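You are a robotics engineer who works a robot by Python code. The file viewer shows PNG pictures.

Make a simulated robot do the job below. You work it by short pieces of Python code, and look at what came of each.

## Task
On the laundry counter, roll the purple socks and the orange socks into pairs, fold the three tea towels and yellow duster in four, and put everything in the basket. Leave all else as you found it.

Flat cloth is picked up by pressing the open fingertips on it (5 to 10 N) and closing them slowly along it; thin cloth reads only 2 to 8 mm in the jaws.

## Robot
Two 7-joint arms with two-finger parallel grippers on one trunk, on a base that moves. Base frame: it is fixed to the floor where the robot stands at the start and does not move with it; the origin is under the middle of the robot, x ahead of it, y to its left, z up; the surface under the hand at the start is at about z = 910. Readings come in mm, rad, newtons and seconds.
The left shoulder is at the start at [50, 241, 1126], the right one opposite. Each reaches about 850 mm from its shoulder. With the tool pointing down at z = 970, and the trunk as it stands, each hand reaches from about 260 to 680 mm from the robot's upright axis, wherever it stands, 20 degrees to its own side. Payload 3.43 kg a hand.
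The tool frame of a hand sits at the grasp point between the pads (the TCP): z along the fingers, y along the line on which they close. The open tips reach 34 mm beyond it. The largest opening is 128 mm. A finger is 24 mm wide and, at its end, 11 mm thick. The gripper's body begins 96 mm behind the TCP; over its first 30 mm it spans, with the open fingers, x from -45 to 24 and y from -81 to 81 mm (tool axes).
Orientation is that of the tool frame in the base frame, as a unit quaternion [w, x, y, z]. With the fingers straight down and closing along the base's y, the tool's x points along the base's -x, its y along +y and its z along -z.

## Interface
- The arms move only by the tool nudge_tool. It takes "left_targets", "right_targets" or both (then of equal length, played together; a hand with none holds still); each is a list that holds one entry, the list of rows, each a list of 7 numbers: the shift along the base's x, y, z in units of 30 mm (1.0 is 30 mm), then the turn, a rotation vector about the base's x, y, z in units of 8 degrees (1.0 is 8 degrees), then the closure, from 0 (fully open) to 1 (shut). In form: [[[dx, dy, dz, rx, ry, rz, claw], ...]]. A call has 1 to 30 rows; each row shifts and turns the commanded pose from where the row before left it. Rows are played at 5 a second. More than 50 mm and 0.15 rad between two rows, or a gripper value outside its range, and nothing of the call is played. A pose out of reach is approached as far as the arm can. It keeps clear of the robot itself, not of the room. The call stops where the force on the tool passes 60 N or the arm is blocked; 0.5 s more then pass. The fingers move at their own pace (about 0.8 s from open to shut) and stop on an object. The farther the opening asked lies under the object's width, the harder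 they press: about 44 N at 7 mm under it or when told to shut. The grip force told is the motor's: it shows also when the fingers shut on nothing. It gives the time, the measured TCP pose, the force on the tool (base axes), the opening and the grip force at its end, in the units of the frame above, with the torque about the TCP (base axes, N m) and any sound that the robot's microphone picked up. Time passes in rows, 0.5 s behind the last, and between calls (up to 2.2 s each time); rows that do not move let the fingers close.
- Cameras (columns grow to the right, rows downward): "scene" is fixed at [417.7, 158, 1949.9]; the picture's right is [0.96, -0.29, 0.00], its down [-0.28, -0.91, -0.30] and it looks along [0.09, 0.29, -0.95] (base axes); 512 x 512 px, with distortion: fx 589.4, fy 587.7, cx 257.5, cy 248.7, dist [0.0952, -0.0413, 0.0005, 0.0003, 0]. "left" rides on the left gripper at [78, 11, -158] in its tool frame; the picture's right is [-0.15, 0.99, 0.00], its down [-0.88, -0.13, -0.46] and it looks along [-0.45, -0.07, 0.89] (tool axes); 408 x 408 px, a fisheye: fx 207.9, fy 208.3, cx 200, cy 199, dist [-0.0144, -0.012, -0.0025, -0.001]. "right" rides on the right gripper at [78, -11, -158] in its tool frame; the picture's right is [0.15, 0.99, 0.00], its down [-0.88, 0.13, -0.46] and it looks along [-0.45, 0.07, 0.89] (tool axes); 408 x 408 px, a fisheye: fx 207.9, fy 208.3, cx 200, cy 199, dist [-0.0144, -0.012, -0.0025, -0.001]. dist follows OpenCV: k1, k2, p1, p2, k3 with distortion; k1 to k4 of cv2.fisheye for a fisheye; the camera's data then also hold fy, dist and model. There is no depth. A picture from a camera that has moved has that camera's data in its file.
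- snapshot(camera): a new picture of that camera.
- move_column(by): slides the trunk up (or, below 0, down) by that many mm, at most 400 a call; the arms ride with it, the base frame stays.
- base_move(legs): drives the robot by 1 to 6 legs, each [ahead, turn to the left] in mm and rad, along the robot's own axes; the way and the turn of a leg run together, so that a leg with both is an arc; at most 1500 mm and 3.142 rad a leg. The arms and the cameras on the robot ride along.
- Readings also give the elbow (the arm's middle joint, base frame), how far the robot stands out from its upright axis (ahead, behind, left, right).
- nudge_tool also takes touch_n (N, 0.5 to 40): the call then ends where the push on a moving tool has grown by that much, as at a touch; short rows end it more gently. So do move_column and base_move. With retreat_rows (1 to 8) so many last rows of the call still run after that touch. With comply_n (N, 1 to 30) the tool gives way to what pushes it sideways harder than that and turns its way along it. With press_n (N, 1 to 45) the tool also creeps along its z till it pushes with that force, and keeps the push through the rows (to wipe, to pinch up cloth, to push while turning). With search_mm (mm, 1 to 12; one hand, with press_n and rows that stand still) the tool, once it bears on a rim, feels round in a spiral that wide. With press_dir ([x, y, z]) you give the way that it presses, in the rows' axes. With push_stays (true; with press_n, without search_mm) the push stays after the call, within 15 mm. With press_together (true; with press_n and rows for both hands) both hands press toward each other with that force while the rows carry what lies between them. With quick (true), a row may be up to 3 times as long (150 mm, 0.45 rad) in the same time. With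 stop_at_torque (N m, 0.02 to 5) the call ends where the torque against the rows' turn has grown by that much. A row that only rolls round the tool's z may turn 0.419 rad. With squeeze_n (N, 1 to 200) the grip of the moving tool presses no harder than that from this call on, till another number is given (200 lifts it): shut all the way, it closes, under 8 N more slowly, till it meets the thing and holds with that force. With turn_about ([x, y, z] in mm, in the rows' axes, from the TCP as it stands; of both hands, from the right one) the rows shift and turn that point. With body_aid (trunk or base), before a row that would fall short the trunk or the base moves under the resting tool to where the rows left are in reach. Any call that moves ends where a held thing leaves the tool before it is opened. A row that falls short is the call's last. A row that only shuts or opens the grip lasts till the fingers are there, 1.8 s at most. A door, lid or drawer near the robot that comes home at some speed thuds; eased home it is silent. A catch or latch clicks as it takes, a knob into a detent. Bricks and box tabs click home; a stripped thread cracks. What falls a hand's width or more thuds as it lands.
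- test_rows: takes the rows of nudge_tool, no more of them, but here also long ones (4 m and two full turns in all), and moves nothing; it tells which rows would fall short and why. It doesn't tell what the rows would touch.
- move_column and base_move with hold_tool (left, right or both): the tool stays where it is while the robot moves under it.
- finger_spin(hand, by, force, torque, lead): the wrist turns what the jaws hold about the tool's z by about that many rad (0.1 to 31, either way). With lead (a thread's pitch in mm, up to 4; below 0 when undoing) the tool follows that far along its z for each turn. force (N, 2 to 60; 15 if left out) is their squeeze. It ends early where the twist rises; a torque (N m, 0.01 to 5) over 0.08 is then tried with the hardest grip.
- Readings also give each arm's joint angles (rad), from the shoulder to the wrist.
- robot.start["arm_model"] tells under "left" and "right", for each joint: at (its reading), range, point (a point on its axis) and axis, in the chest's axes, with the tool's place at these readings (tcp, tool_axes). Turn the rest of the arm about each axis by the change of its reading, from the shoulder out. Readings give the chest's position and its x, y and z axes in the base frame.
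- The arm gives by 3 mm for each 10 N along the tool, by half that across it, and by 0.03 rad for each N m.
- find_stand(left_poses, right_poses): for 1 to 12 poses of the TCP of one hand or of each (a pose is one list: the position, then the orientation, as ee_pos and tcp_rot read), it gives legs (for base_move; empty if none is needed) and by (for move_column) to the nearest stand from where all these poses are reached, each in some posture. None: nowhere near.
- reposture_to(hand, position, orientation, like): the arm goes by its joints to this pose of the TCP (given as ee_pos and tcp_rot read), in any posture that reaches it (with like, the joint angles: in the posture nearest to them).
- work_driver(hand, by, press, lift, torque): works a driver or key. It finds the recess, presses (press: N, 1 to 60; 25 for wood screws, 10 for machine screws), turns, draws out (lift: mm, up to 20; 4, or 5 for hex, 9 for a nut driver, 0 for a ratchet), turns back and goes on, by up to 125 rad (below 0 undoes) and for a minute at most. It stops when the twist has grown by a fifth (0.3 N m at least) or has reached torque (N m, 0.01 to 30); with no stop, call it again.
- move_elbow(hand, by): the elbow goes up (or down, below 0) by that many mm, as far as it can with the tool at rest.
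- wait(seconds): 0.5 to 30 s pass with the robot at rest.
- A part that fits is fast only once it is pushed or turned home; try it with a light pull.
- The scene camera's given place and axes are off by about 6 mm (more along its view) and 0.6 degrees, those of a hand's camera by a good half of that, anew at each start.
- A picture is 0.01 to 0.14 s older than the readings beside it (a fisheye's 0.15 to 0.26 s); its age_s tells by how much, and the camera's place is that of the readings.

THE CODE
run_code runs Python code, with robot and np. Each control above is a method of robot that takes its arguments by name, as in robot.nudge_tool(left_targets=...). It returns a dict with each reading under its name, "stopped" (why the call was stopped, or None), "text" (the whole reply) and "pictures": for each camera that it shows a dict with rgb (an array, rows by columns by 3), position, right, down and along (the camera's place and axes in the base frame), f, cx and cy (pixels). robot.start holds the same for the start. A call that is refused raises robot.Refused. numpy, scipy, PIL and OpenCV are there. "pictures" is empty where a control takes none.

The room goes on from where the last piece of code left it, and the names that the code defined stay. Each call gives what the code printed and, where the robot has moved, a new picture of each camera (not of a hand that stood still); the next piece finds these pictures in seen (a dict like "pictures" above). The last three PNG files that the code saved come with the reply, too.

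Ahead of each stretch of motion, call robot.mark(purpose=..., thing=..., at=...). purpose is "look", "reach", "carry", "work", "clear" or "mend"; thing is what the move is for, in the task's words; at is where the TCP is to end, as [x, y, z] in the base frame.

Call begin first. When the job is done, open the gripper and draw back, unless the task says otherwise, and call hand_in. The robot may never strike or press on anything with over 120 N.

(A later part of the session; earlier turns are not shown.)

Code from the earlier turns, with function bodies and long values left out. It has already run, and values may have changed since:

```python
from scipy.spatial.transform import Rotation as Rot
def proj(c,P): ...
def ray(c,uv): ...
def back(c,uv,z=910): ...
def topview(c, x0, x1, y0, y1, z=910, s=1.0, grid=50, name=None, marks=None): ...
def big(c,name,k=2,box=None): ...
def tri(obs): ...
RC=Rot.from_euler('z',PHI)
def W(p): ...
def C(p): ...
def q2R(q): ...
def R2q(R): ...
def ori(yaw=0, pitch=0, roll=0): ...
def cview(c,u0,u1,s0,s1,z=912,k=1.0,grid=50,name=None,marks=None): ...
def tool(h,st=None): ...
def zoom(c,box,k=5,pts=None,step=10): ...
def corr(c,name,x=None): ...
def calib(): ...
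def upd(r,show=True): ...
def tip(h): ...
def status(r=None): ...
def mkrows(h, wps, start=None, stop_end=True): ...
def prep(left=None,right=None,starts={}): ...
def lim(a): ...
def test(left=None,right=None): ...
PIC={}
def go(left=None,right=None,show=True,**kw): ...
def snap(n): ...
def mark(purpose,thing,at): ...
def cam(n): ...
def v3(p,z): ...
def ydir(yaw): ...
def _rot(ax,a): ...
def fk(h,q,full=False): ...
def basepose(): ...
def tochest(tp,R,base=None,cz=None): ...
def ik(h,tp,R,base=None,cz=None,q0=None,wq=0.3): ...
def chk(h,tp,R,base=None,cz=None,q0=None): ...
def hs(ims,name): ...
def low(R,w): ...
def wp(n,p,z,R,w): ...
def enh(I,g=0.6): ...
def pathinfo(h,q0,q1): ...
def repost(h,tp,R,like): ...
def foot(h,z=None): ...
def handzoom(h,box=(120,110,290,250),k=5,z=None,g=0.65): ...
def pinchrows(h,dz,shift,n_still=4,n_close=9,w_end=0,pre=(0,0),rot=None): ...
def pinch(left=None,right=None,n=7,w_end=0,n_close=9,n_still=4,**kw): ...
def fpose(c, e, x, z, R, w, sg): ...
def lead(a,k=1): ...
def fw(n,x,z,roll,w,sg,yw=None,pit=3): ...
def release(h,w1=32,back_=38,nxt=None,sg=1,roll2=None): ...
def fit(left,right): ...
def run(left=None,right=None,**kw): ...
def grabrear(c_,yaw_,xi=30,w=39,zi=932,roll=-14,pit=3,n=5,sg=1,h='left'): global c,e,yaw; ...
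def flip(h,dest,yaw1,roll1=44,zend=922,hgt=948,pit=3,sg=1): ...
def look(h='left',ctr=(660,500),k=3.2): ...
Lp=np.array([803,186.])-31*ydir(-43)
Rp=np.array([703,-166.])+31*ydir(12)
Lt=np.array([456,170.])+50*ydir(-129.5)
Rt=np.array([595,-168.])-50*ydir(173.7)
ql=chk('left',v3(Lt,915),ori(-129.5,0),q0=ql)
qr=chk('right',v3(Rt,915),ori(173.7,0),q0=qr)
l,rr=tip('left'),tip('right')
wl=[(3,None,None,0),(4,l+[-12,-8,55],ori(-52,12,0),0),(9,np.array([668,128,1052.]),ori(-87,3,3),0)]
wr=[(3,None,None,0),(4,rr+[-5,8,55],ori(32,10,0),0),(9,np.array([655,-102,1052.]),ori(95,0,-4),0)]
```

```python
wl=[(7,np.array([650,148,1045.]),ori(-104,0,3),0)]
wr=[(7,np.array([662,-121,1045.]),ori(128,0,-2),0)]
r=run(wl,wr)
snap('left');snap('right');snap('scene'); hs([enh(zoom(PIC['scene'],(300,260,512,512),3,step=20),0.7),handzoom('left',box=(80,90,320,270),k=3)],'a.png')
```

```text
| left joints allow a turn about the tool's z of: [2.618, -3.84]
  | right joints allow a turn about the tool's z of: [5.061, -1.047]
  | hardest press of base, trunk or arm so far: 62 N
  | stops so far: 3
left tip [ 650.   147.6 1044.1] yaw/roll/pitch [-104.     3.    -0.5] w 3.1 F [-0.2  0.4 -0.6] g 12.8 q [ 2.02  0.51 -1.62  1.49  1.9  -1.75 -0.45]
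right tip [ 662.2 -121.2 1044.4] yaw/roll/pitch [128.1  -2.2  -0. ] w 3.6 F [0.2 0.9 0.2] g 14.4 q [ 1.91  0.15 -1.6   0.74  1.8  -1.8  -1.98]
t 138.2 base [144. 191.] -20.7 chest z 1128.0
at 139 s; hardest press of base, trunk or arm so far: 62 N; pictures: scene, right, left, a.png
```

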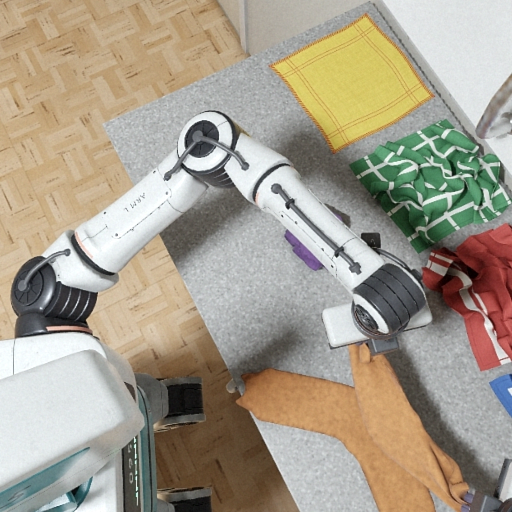

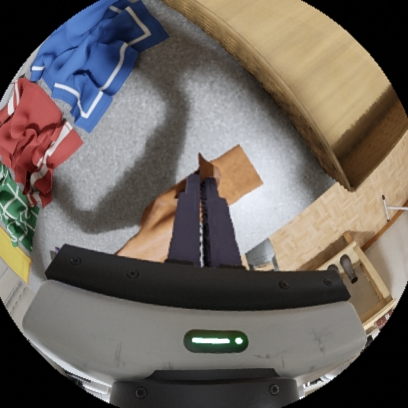

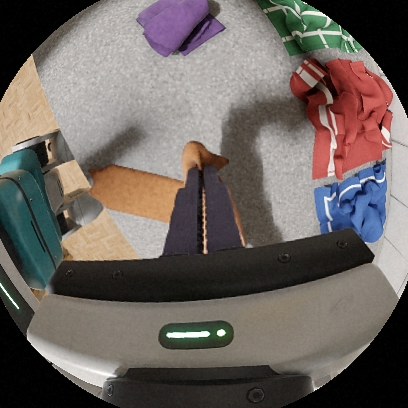

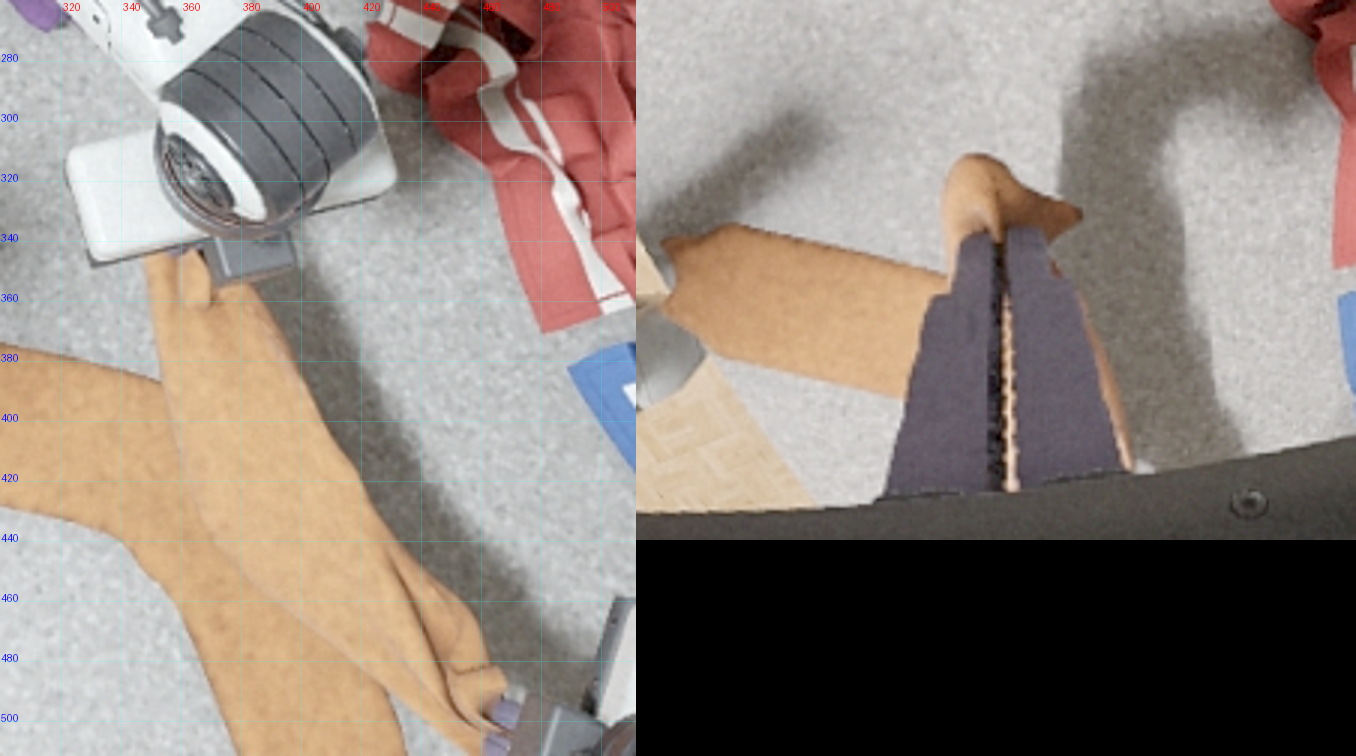

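```python
def tilt(R,az,deg):
    # lean the fingers by deg towards the azimuth az (counter frame)
    a=np.radians(az); ax=RC.apply([np.sin(a),-np.cos(a),0]); return Rot.from_rotvec(ax*np.radians(deg))*R
wl=[(9,np.array([690,152,1035.]),tilt(ori(-130),0,6),0)]
wr=[(9,np.array([725,-120,1035.]),tilt(ori(168),-5,17),0)]
r=run(wl,wr)
snap('left');snap('right');snap('scene'); hs([enh(zoom(PIC['scene'],(300,260,512,512),3,step=20),0.7),handzoom('left',box=(80,90,320,270),k=3)],'a.png')
```

```text
| left joints allow a turn about the tool's z of: [1.92, -4.189]
  | right joints allow a turn about the tool's z of: [5.585, -0.349]
  | hardest press of base, trunk or arm so far: 62 N
  | stops so far: 3
left tip [ 690.2  152.1 1035.3] yaw/roll/pitch [-130.4    4.5   -3.8] w 3.1 F [ 0.1 -0.7  0.1] g 12.9 q [ 1.98  0.5  -1.63  1.41  1.81 -1.74 -1.  ]
right tip [ 724.9 -119.3 1035.2] yaw/roll/pitch [168.3  -2.  -17.1] w 3.6 F [-0.9 -0.3 -0.5] g 14.5 q [ 1.9   0.2  -1.62  0.9   1.69 -1.51 -2.58]
t 141.2 base [144. 191.] -20.7 chest z 1126.8
at 141 s; hardest press of base, trunk or arm so far: 62 N; pictures: scene, right, left, a.png
```

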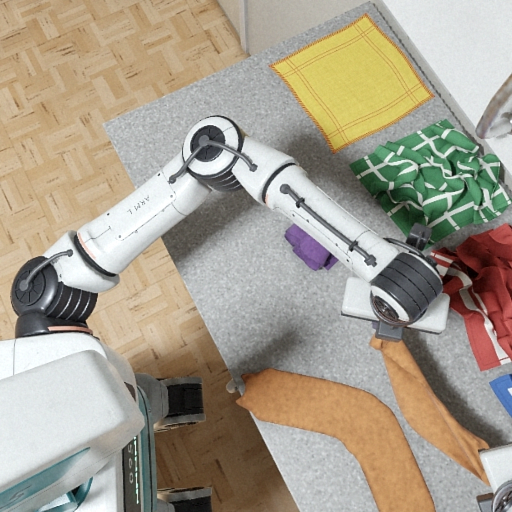

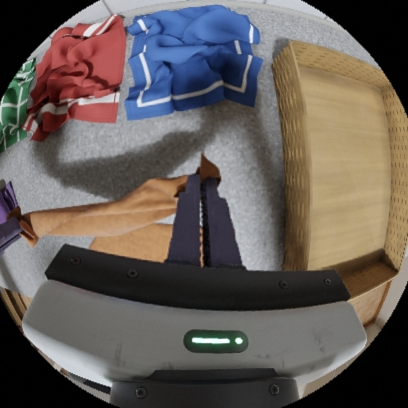

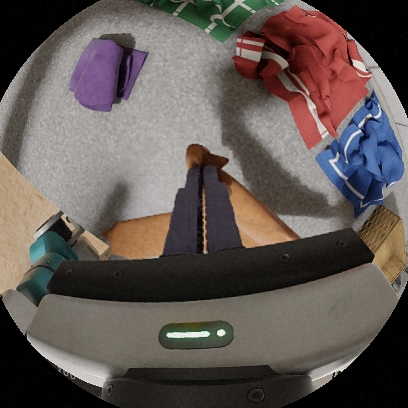

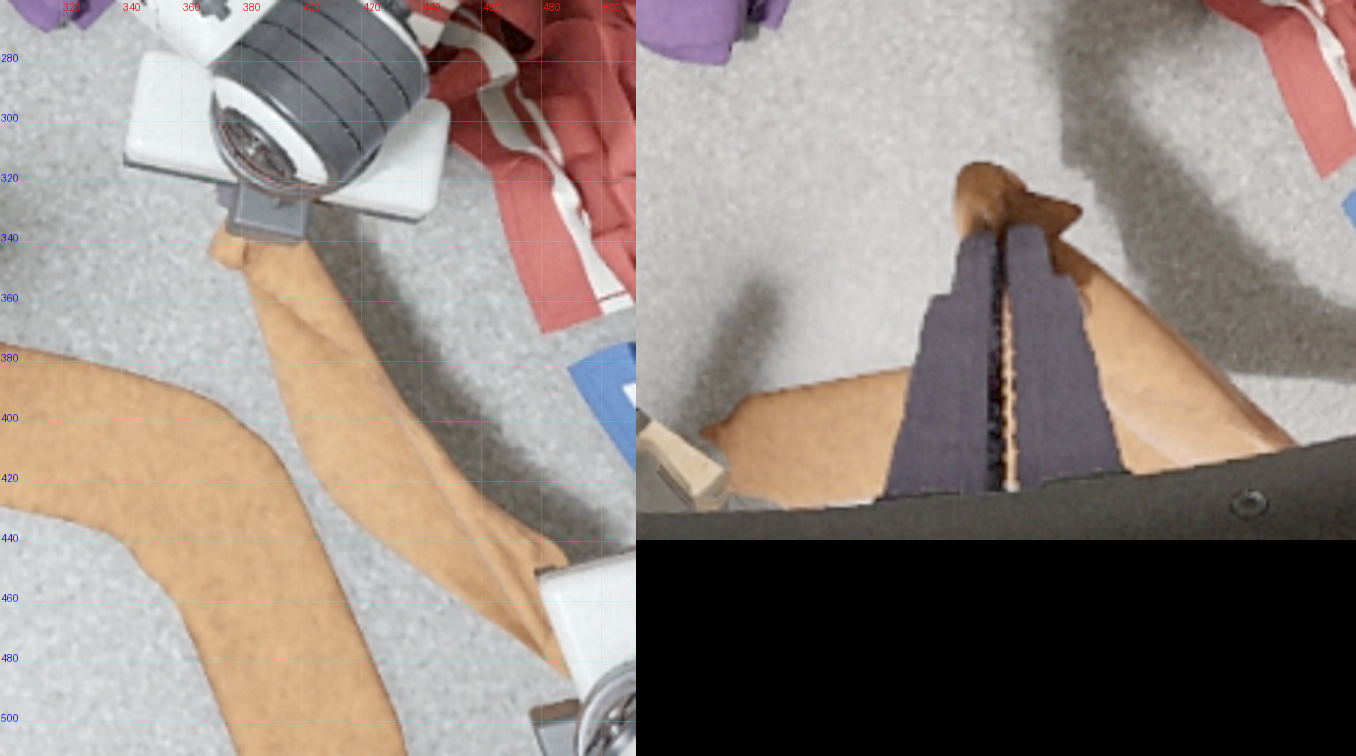

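```python
PIC.update(seen); P4=dict(seen)
hs([enh(zoom(PIC['right'],(0,130,240,280),5,step=20),0.75)],'a.png')
print(C(tri([(cam('scene'),(405,423)),(cam('right'),(115,232))])[0]))
hs([cview(cam('scene'),420,760,-200,250,z=912,k=1.8)],'b.png')
```

```text
[658.13999528   6.541148   967.6       ]
at 141 s; hardest press of base, trunk or arm so far: 62 N; pictures: a.png, b.png
```

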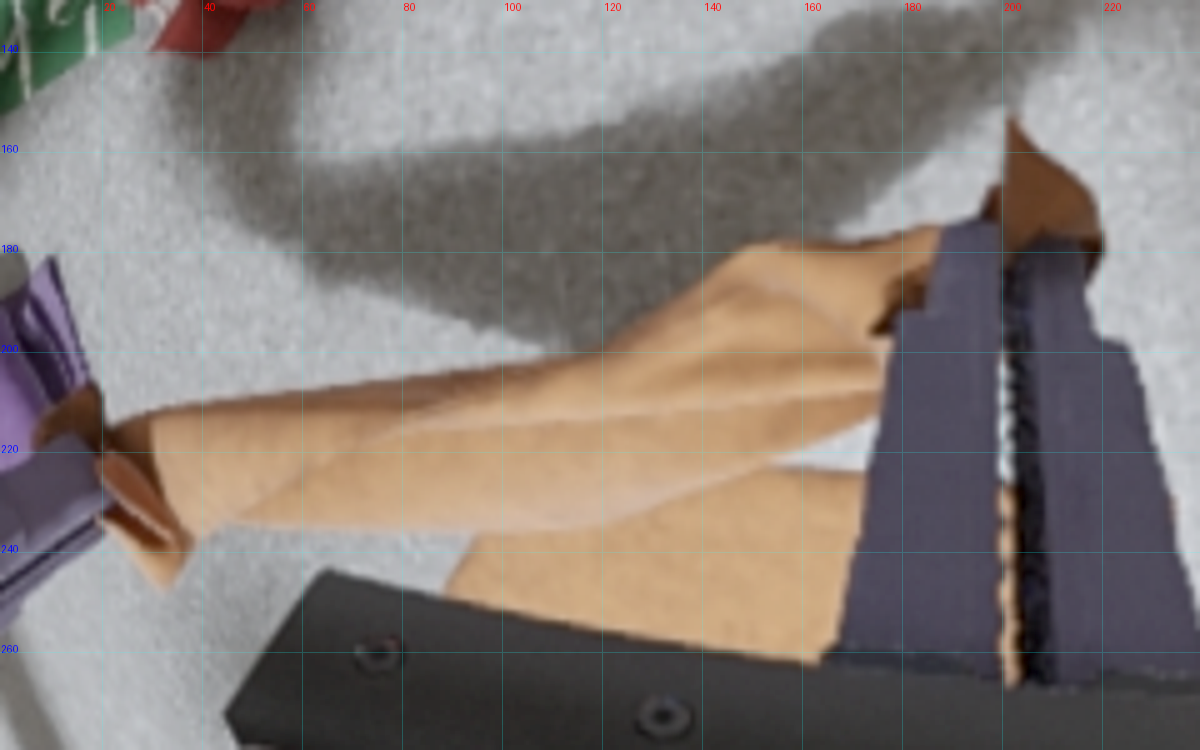

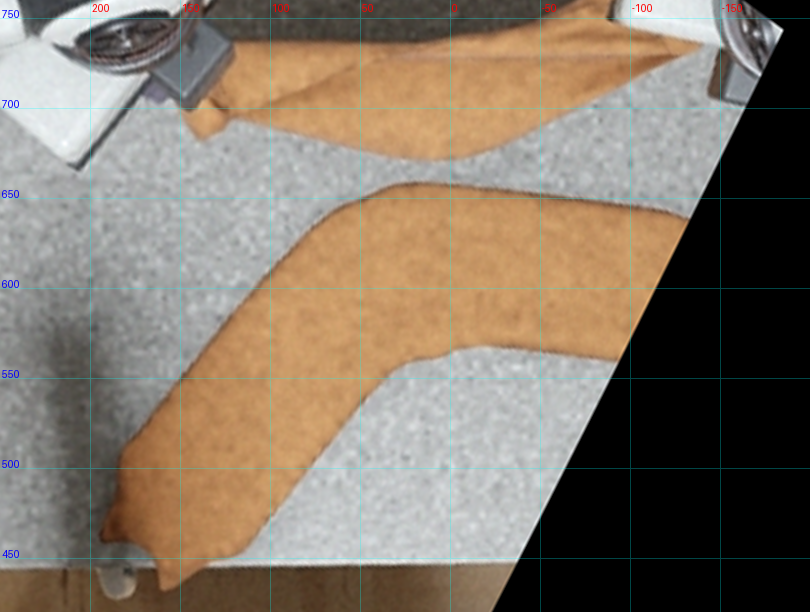

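```python
def pair(um,z,du,sep=272,sm=15):
    ds=np.sqrt(sep**2-(2*du)**2)/2
    return np.array([um-du,sm+ds,z]),np.array([um+du,sm-ds,z])
seq=[(4,pair(718,985,15),8,19),(3,pair(692,974,17),5,14),(3,pair(650,975,24),0,7),(4,pair(590,962,38,262),0,0)]
wl=[(n,p[0],tilt(ori(-130),0,a),0) for n,p,a,b in seq]; wr=[(n,p[1],tilt(ori(170),-5,b),0) for n,p,a,b in seq]
r=run(wl,wr)
snap('left');snap('right');snap('scene'); hs([enh(zoom(PIC['scene'],(240,300,490,512),3,step=1000),0.7),enh(zoom(PIC['right'],(0,100,260,280),3,step=1000),0.7)],'a.png')
```

```text
| left joints allow a turn about the tool's z of: [2.443, -4.014]
  | right joints allow a turn about the tool's z of: [5.76, -0.524]
  | hardest press of base, trunk or arm so far: 62 N
  | stops so far: 3
left tip [551.6 140.4 962.2] yaw/roll/pitch [-1.298e+02  1.000e-01  2.000e-01] w 3.1 F [-0.3  0.9 -1.2] g 13.2 q [ 1.9   0.55 -1.62  1.89  1.88 -1.6  -0.57]
right tip [ 628.1 -110.7  962.3] yaw/roll/pitch [169.7   0.2   0.3] w 3.4 F [0.9 1.  1. ] g 14.2 q [ 1.81  0.3  -1.64  1.13  1.78 -1.68 -2.5 ]
t 144.4 base [144. 191.] -20.7 chest z 1127.5
at 144 s; hardest press of base, trunk or arm so far: 62 N; pictures: scene, right, left, a.png
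```

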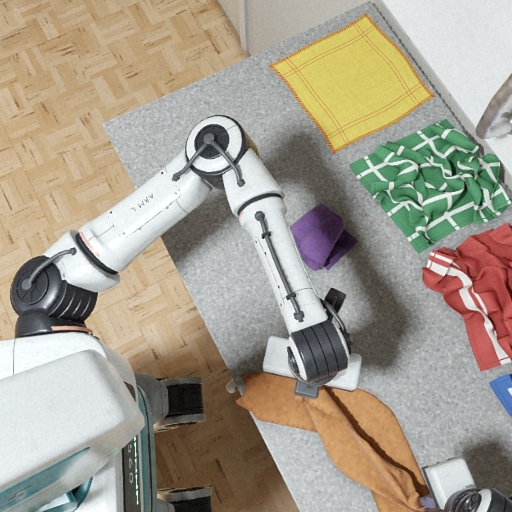

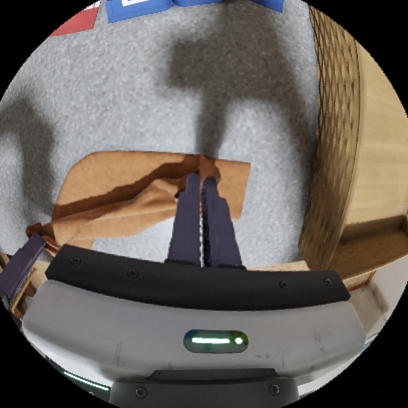

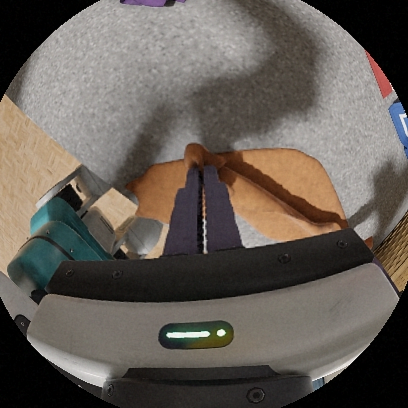

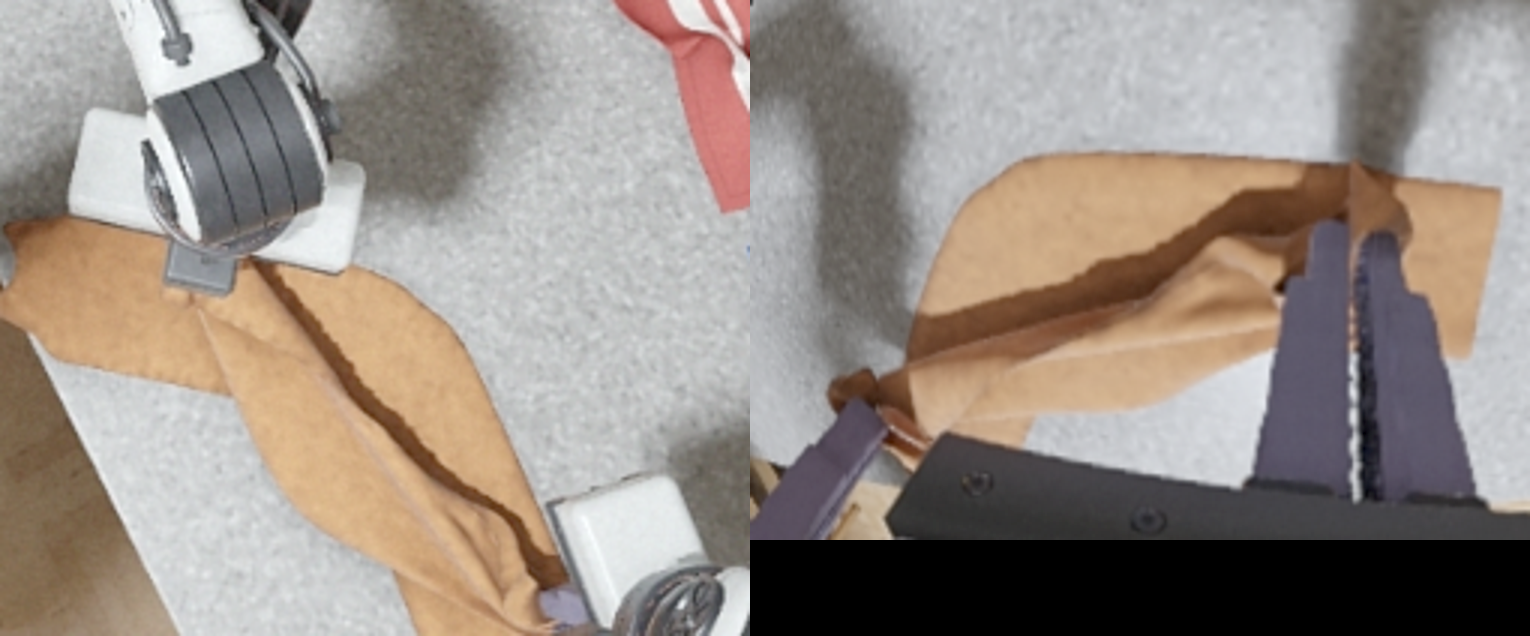

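```python
mark('mend','orange socks',[610,-70,1060])
wl=[(4,np.array([570,160,1020.]),ori(-138,0,15),0),(8,np.array([605,195,1065.]),ori(-160,0,52),0)]
wr=[(4,np.array([622,-98,1020.]),ori(172,0,-15),0),(8,np.array([612,-72,1065.]),ori(177,0,-55),0)]
chk('left',wl[-1][1],wl[-1][2]);chk('right',wr[-1][1],wr[-1][2])
r=run(wl,wr)
snap('left');snap('right');snap('scene'); hs([enh(zoom(PIC['scene'],(260,260,490,512),3,step=1000),0.7),enh(zoom(PIC['right'],(100,60,300,280),3,step=1000),0.7)],'a.png')
```

```text
left [ 605.  195. 1065.] base None q [ 1.91  1.46 -1.5   2.34  1.83 -0.93 -1.49] err 0.0
right [ 612.  -72. 1065.] base None q [ 1.57  0.54 -1.21  0.98  2.32 -1.67 -2.84] err 0.0
  | left joints allow a turn about the tool's z of: [1.396, -4.363]
  | right joints allow a turn about the tool's z of: [6.109, -0.175]
  | hardest press of base, trunk or arm so far: 62 N
  | stops so far: 3
left tip [ 605.2  194.8 1065.4] yaw/roll/pitch [-159.7   52.     0. ] w 3.1 F [0.1 1.7 0. ] g 12.7 q [ 1.77  1.46 -1.36  2.34  1.81 -0.94 -1.48]
right tip [ 612.1  -72.4 1065.1] yaw/roll/pitch [177.3 -55.2  -0.3] w 3.4 F [1.8 0.5 0.2] g 13.9 q [ 1.58  0.55 -1.24  0.99  2.35 -1.65 -2.86]
t 147.3 base [144. 191.] -20.7 chest z 1130.6
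at 148 s; hardest press of base, trunk or arm so far: 62 N; pictures: scene, right, left, a.png
```

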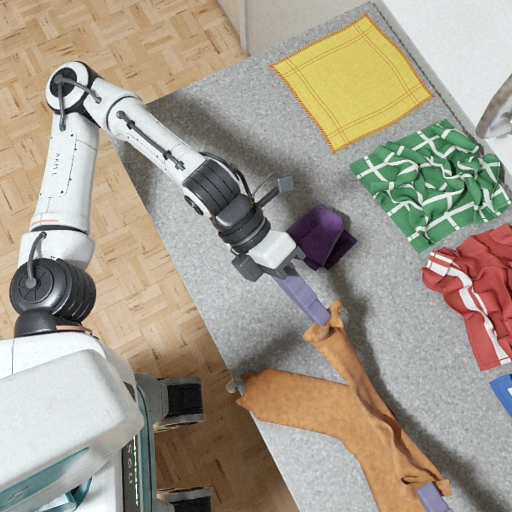

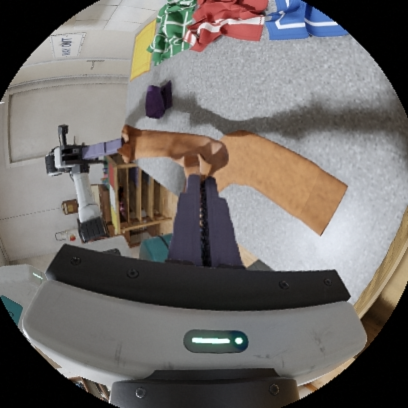

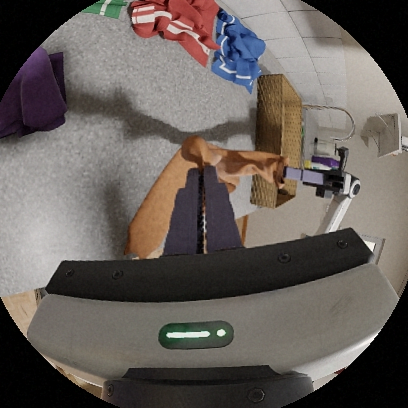

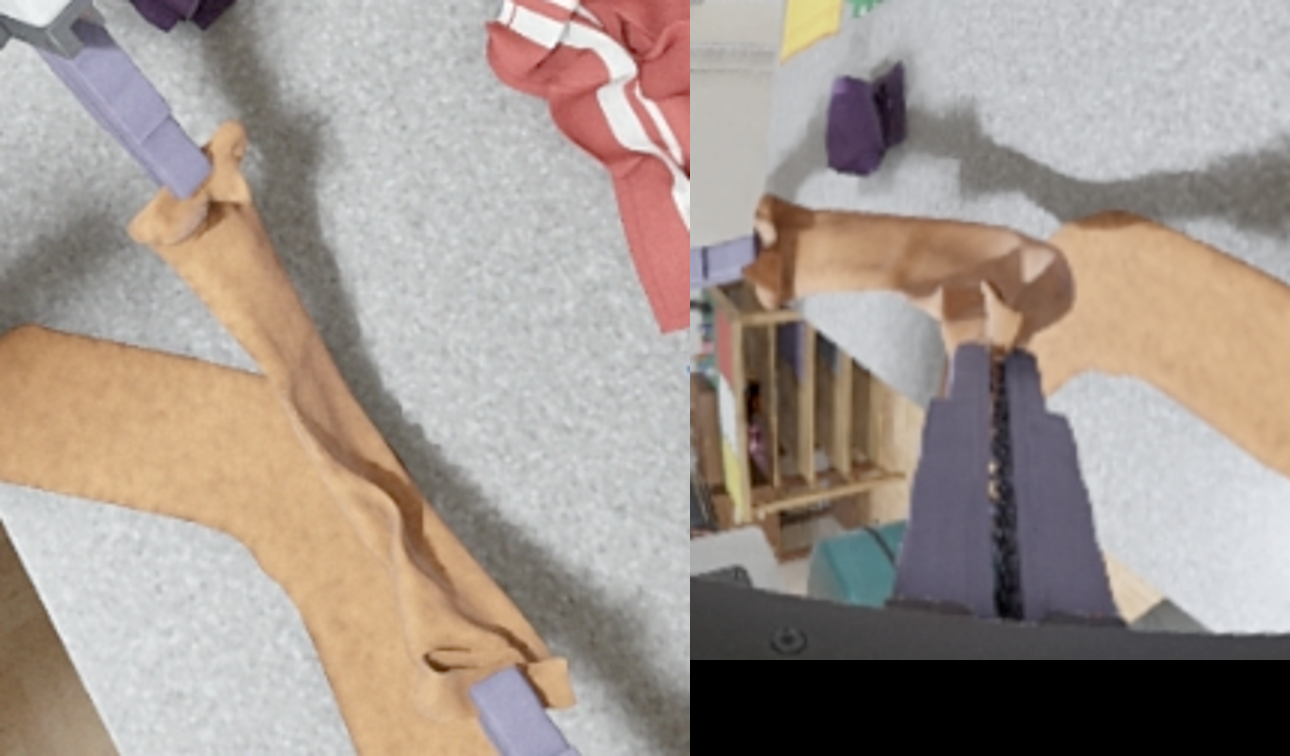

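```python
mark('carry','orange socks',v3(Lt,920))
wl=[(5,np.array([628,158,1008.]),ori(-158,0,48),0),(4,np.array([570,150,985.]),ori(-146,0,42),0),(5,v3(Lt+[4,0],936),ori(-131,0,35),0)]
wr=[(5,np.array([652,-112,1008.]),ori(176,0,-40),0),(4,np.array([630,-116,985.]),ori(175,0,-30),0),(5,v3(Rt+[2,0],934),ori(173,0,-20),0)]
r=run(wl,wr)
snap('left');snap('right');snap('scene'); hs([cview(cam('scene'),420,720,-200,250,z=914,k=1.8),cview(cam('right'),420,720,-200,250,z=914,k=1.8)],'a.png')
```

```text
left hand would fall short: row 9, 10, 11, 12, 13, 14 (row 9: joint 4 at its end (1 is at the shoulder); short by 4.0 mm and 0.017 rad; the last pose is in reach with the trunk moved by -100.0 mm; with body_aid the robot looks for a place from which the rows are in reach)
at 148 s; hardest press of base, trunk or arm so far: 62 N; pictures: scene, a.png
```

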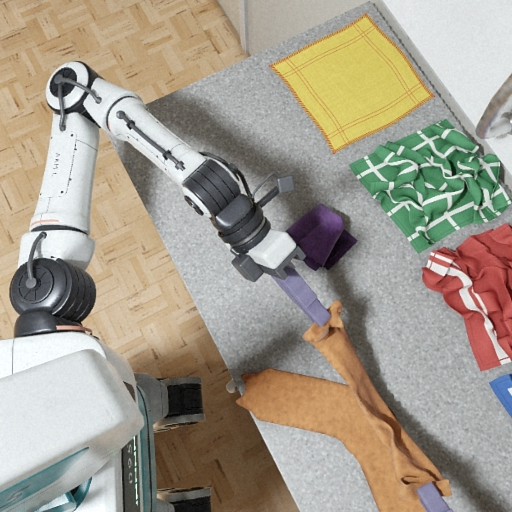

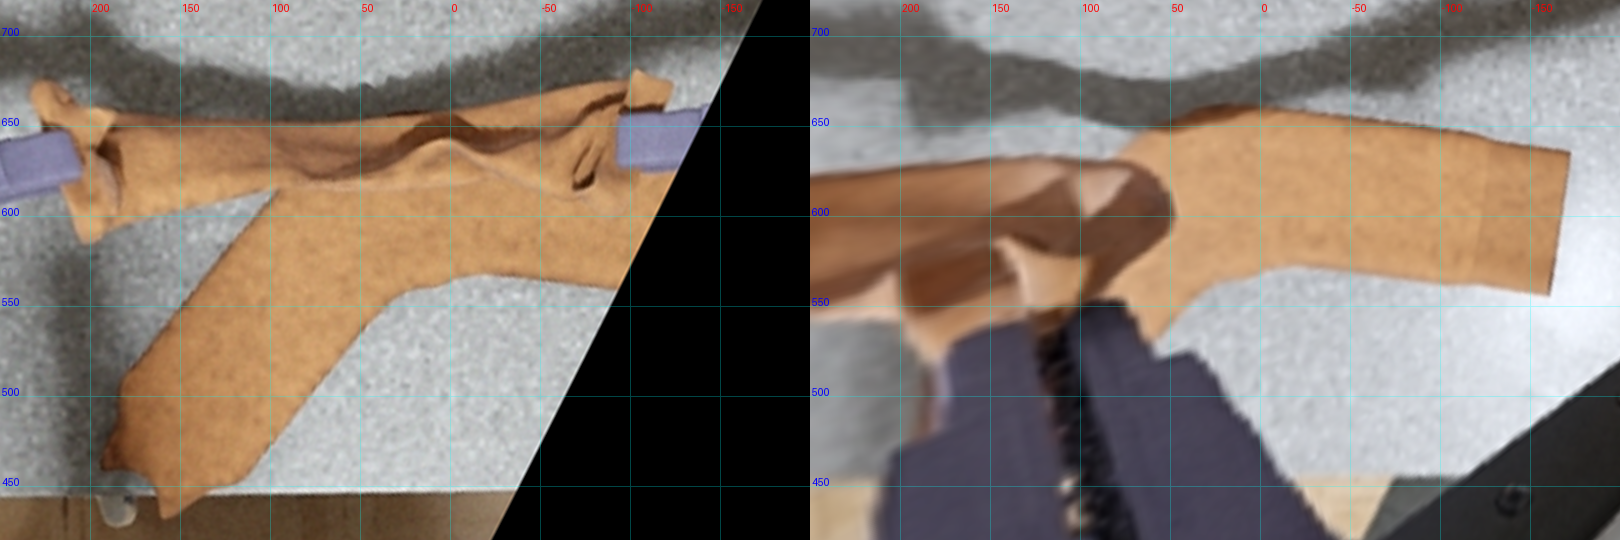

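```python
hs([enh(zoom(PIC['left'],(170,120,310,220),8,step=10),0.75)],'a.png')
hs([enh(zoom(PIC['right'],(110,110,250,210),8,step=10),0.75)],'b.png')
enh(zoom(PIC['scene'],(295,290,460,512),5,step=20),0.9).save('c.png')
for h in('left','right'): print(C(cam(h)['position']))
```

```text
[ 625.09449494  350.89453078 1187.01535398]
[ 685.12364737 -223.47133391 1182.95251167]
at 148 s; hardest press of base, trunk or arm so far: 62 N; pictures: a.png, b.png, c.png
```

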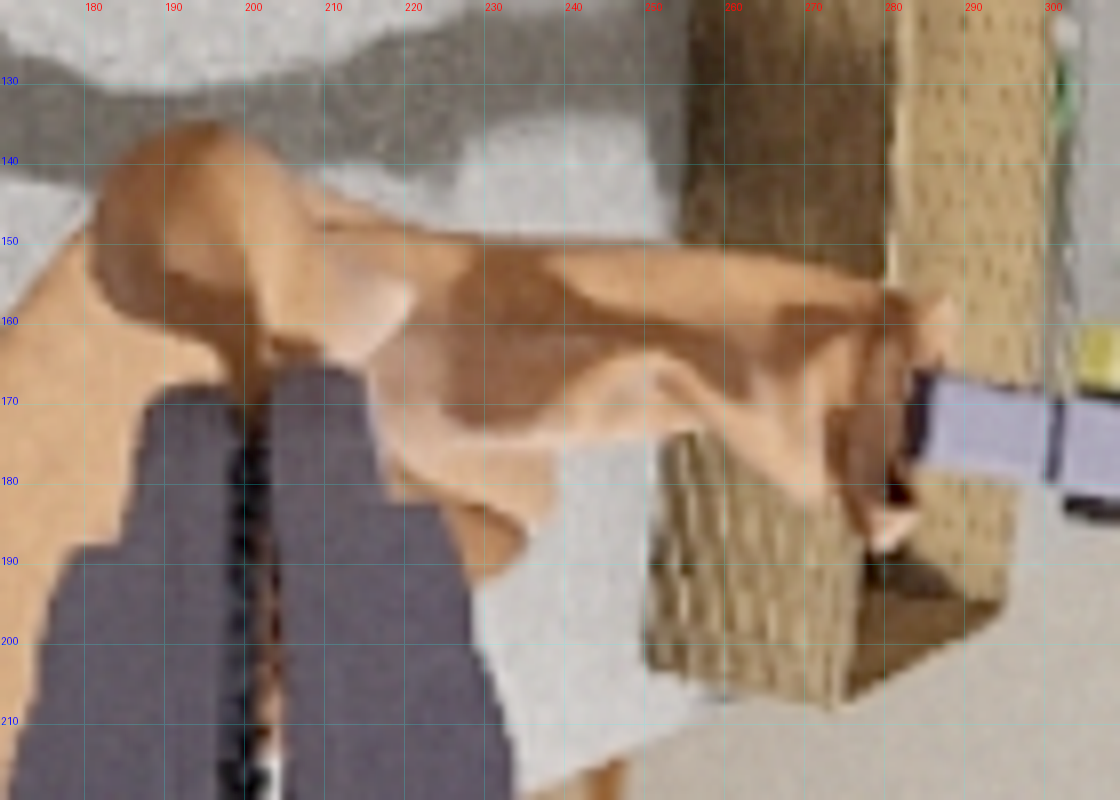

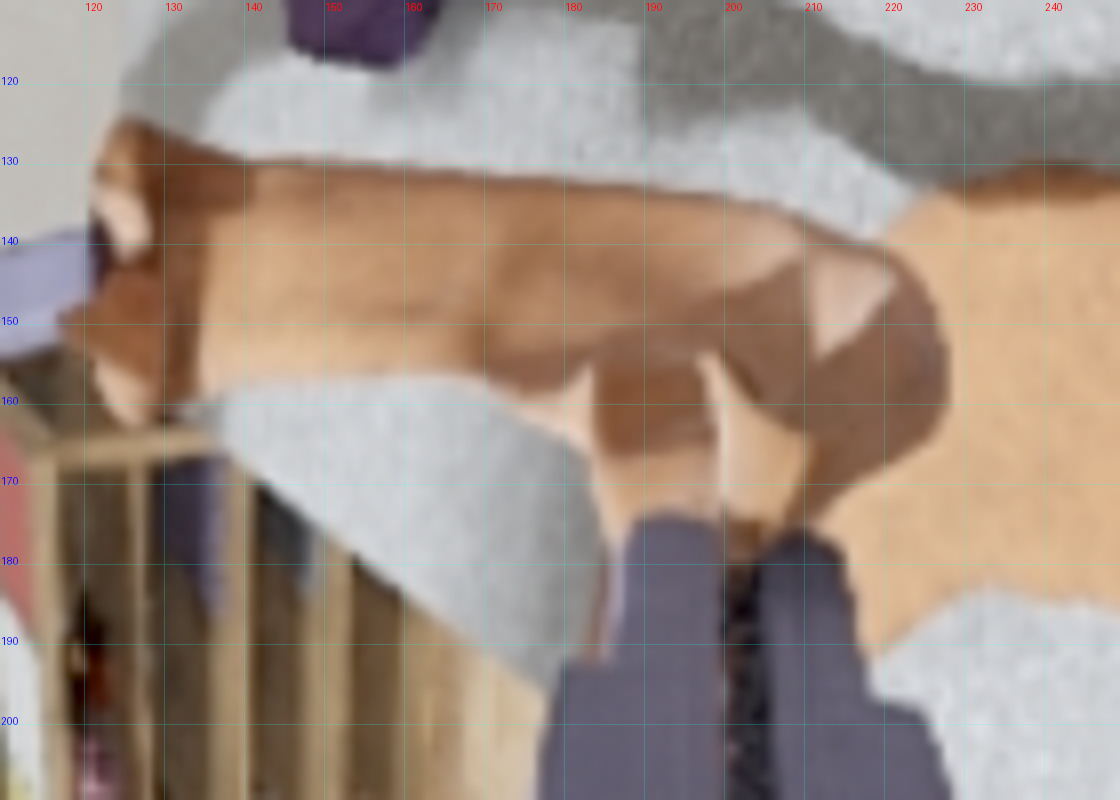

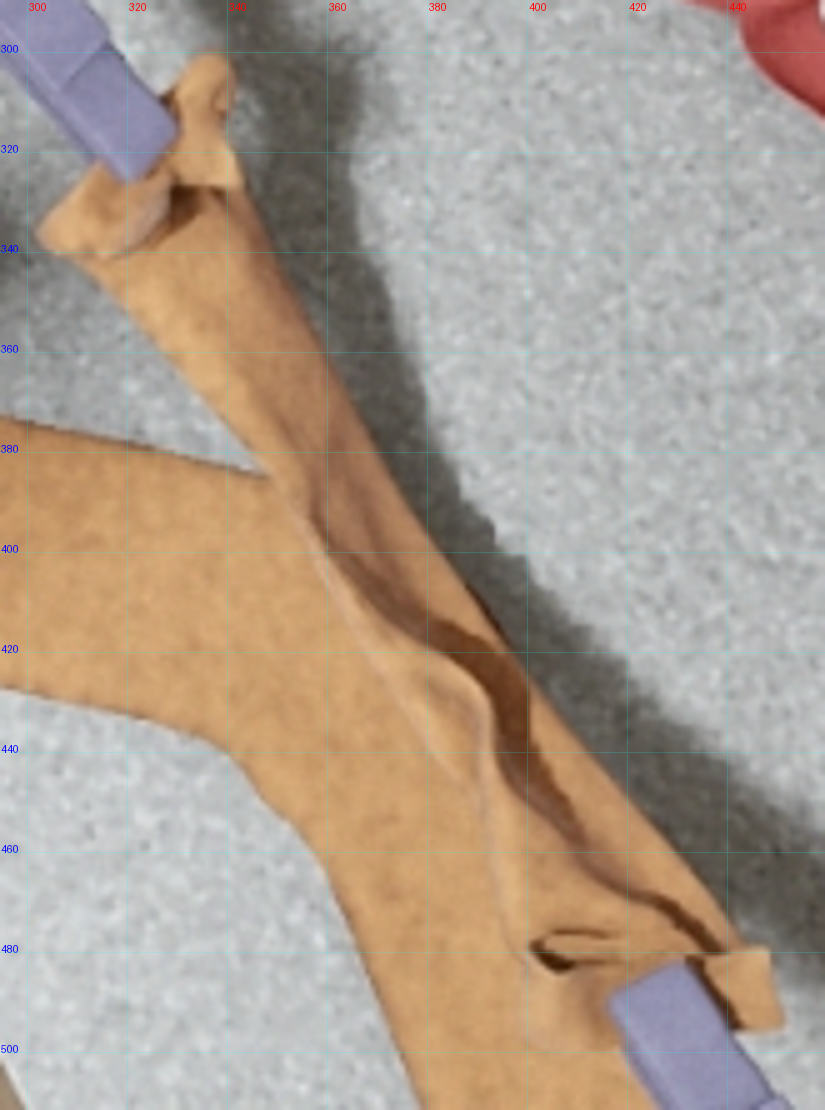

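```python
p,e_=tri([(cam('right'),(222,142)),(cam('left'),(209,146)),(cam('scene'),(388,408))]); print(C(p),e_)
p,e_=tri([(cam('left'),(252,165)),(cam('scene'),(390,428))]); print(C(p),e_)
wl=[(5,np.array([628,162,1012.]),ori(-156,0,44),0),(4,np.array([570,152,985.]),ori(-146,0,30),0),(5,v3(Lt+[2,2],936),ori(-131,0,14),0)]
wr=[(5,np.array([652,-114,1012.]),ori(176,0,-40),0),(4,np.array([630,-118,985.]),ori(175,0,-30),0),(5,v3(Rt+[2,-2],934),ori(173,0,-20),0)]
r=run(wl,wr)
snap('left');snap('right');snap('scene'); hs([cview(cam('scene'),420,720,-200,250,z=914,k=1.8),cview(cam('right'),420,720,-200,250,z=914,k=1.8)],'a.png')
```

```text
[644.58114739  33.21843504 950.9       ] [7.8 5.  3. ]
[ 619.72572705   12.7856653  1032.4       ] [1.5 1.5]
  | left joints allow a turn about the tool's z of: [2.793, -3.142]
  | right joints allow a turn about the tool's z of: [6.109, -0.349]
  | hardest press of base, trunk or arm so far: 62 N
  | stops so far: 3
left tip [496.6 140.5 935. ] yaw/roll/pitch [-131.3   14.     0.3] w 3.1 F [1.  0.8 0.1] g 13.2 q [ 1.88  0.61 -1.59  2.31  1.62 -1.46 -0.22]
right tip [ 602.4 -120.   934. ] yaw/roll/pitch [173.1 -20.3  -0.2] w 3.4 F [1.  1.9 0.6] g 13.3 q [ 1.67  0.58 -1.54  1.28  1.94 -1.52 -2.68]
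t 151.2 base [144. 191.] -20.7 chest z 1126.8
at 151 s; hardest press of base, trunk or arm so far: 62 N; pictures: scene, right, left, a.png
```

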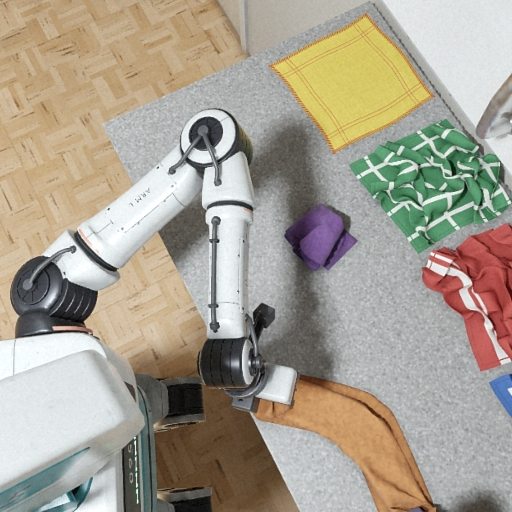

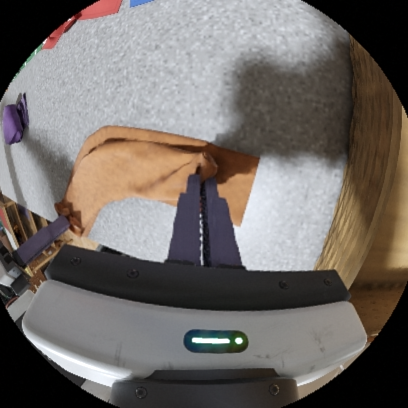

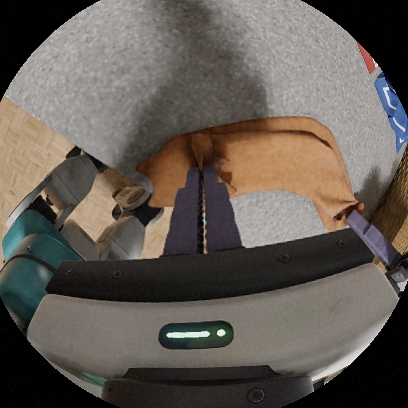

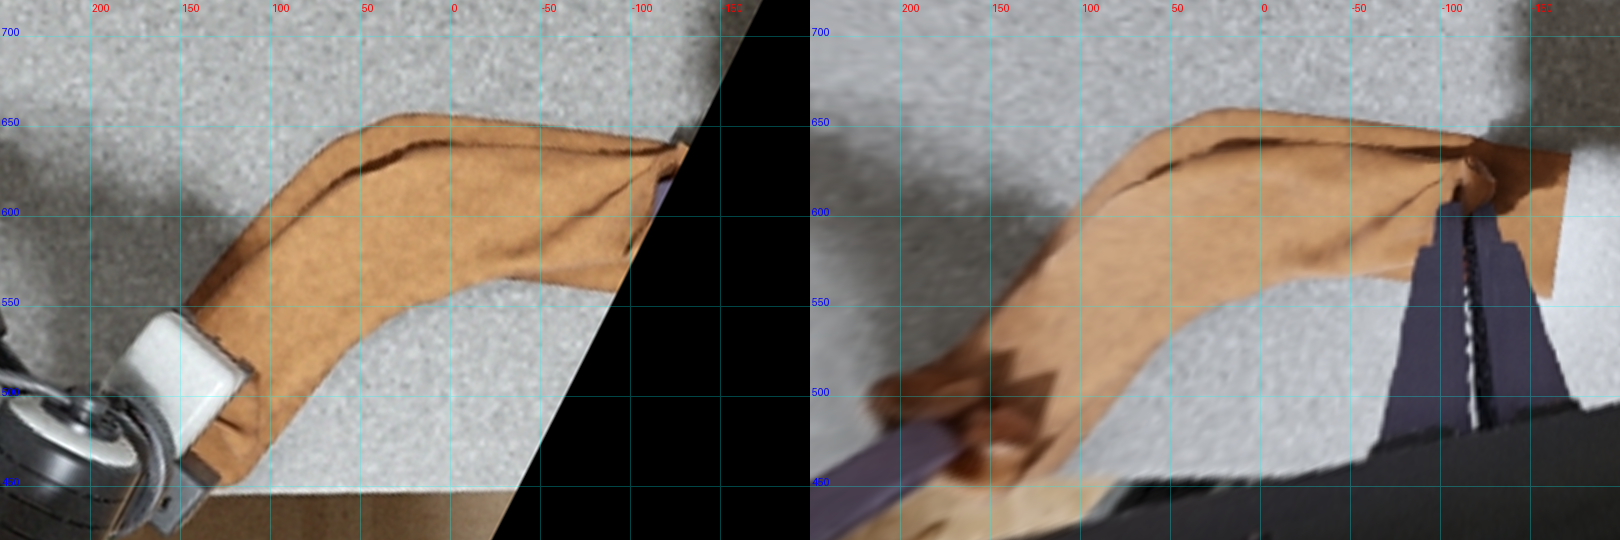

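```python
yl=ydir(-130); yr=ydir(173)
wl=[wp(3,Lt+[3,0],917,ori(-130,0,14),0),wp(4,Lt+[3,0]-20*yl,918,ori(-130,0,12),30),(4,v3(Lt-42*yl,962),ori(-128,0,8),36),(8,np.array([540,380,1030.]),ori(-70,5,0),50)]
wr=[wp(3,Rt+[2,0],917,ori(173,0,-18),0),wp(4,Rt+[2,0]+20*yr,918,ori(173,0,-14),30),(4,v3(Rt+38*yr,962),ori(165,0,-8),36),(8,np.array([570,-60,1010.]),ori(115,0,0),56)]
mark('clear','orange socks',[540,380,1030])
r=run(wl,wr,ld=1)
snap('left');snap('right');snap('scene'); hs([cview(cam('scene'),420,720,-200,250,z=914,k=1.8),cview(cam('right'),420,720,-200,250,z=914,k=1.8)],'a.png')
enh(zoom(PIC['scene'],(225,345,335,445),8,step=1000),0.8).save('b.png')
```

```text
| left joints allow a turn about the tool's z of: [3.142, -2.967]
  | right joints allow a turn about the tool's z of: [4.712, -1.745]
  | hardest press of base, trunk or arm so far: 62 N
  | stops so far: 3
left tip [ 540.   380.  1030.4] yaw/roll/pitch [-69.8   0.1   4.7] w 50.2 F [-0.7 -0.4 -2.4] g 0.1 q [ 2.07  1.38 -1.43  2.22  2.04 -1.92  0.09]
right tip [ 569.6  -59.  1010.3] yaw/roll/pitch [114.9   0.3  -0. ] w 54.3 F [-0.4 -0.1  0.7] g 0.0 q [ 1.96  0.36 -1.65  1.42  1.92 -1.69 -1.3 ]
t 155.9 base [144. 191.] -20.7 chest z 1128.4
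at 156 s; hardest press of base, trunk or arm so far: 62 N; pictures: scene, right, left, a.png, b.png
```

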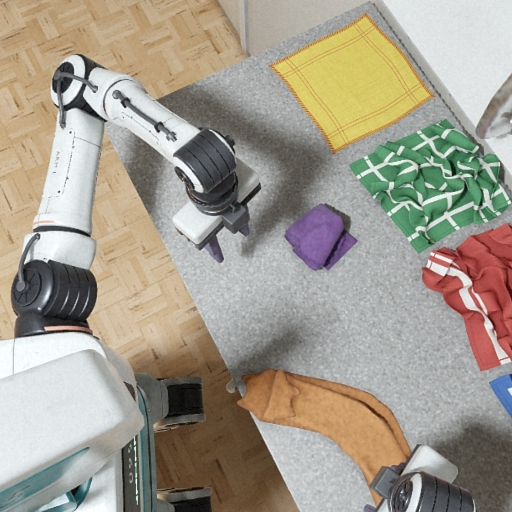

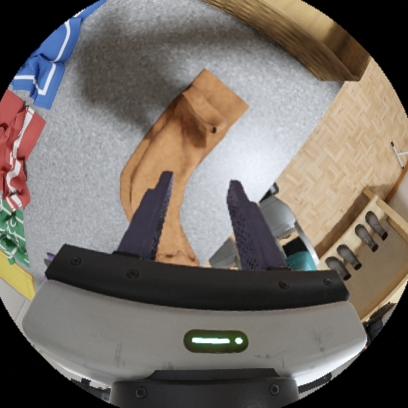

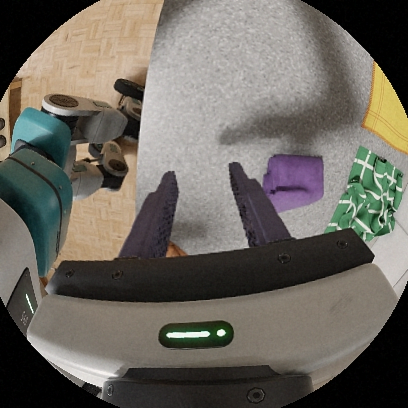

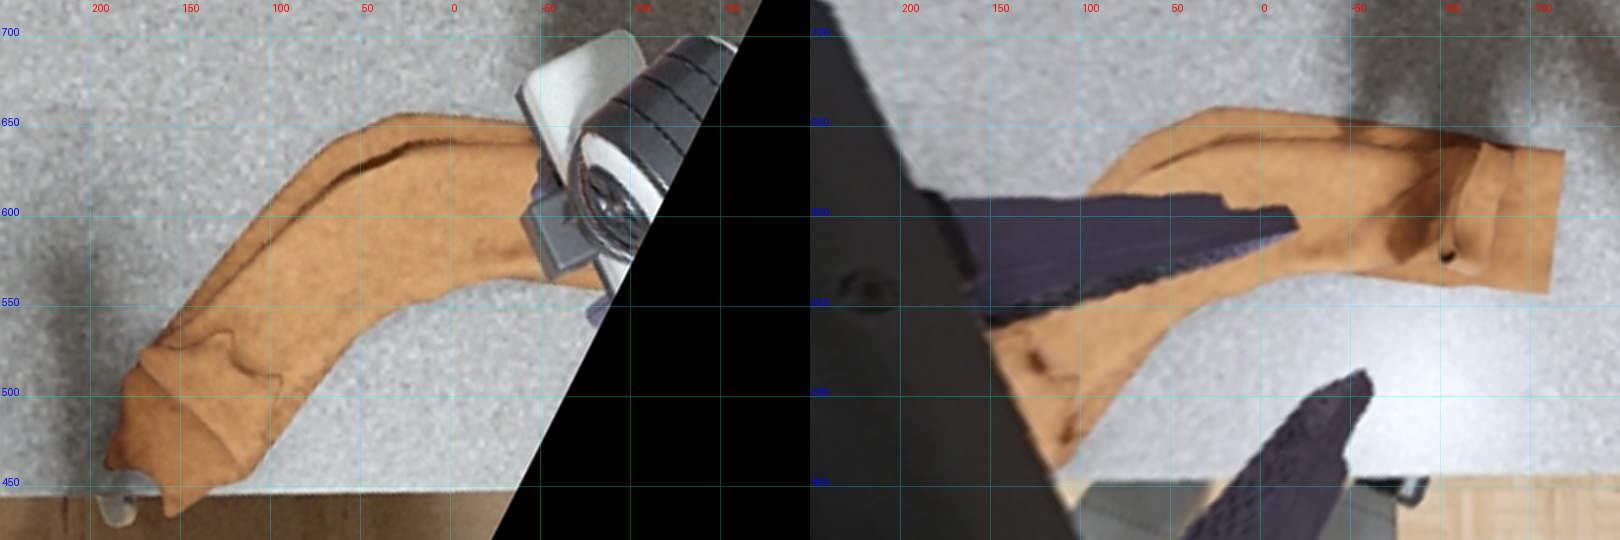

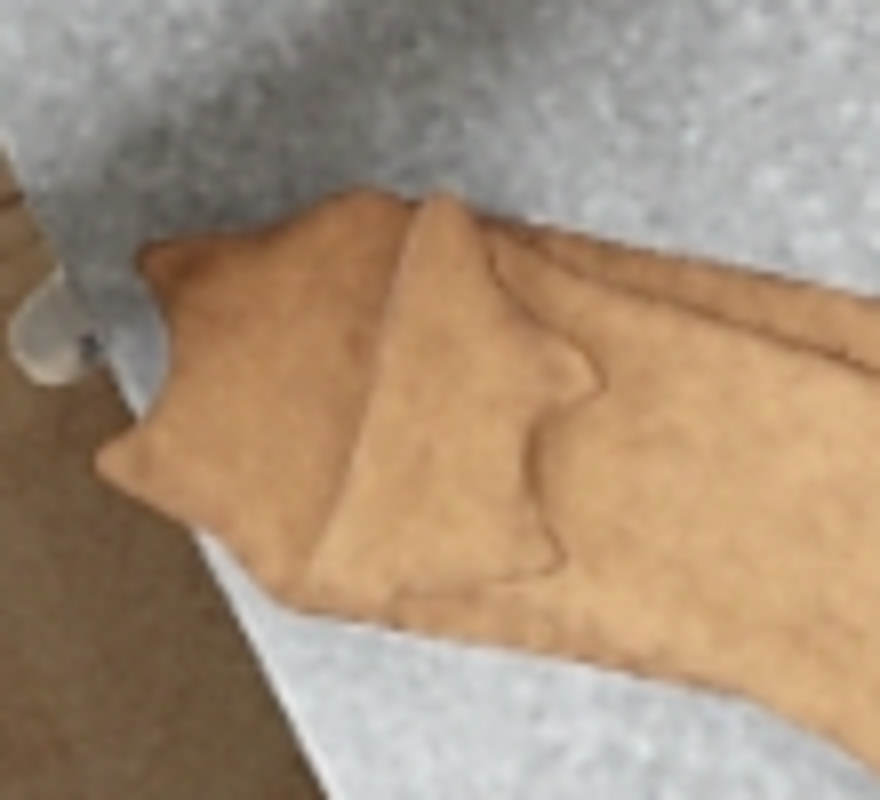

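```python
c=np.array([456,169.]); yaw=50.5; e=-ydir(yaw)
R=ori(yaw,0,-5); p=fpose(c,e,60,923,R,64,-1)
q=chk('right',p,R); chk('right',v3(c+105*e,925),ori(yaw,0,42),q0=q)
mark('reach','orange socks',p)
wr=[(7,v3(p[:2]+[12,-25],975),ori(62,0,-3),62),(5,p,R,64)]
r=run(None,wr)
snap('right'); handzoom('right',z=912).save('a.png')
```

```text
right [478. 151. 920.] base None q [ 1.82 -0.04 -1.58  1.76  1.74 -1.55  0.55] err 0.0
right [537. 102. 925.] base None q [ 1.55 -0.01 -1.53  0.85  2.23 -1.83 -0.28] err 0.0
  | right joints allow a turn about the tool's z of: [2.793, -3.491]
  | hardest press of base, trunk or arm so far: 62 N
  | stops so far: 3
left tip [ 539.9  379.5 1030.5] yaw/roll/pitch [-69.9   0.2   4.6] w 50.2 F [ 0.1  0.7 -0.3] g 0.0 q [ 2.07  1.38 -1.43  2.22  2.04 -1.92  0.09]
right tip [477.7 151.  919.3] yaw/roll/pitch [50.7 -5.1  0. ] w 63.2 F [0.6 0.7 0.4] g 0.1 q [ 2.1  -0.08 -1.81  1.76  1.99 -1.27  0.46]
t 159.1 base [144. 191.] -20.7 chest z 1127.9
at 159 s; hardest press of base, trunk or arm so far: 62 N; pictures: scene, right, a.png
```

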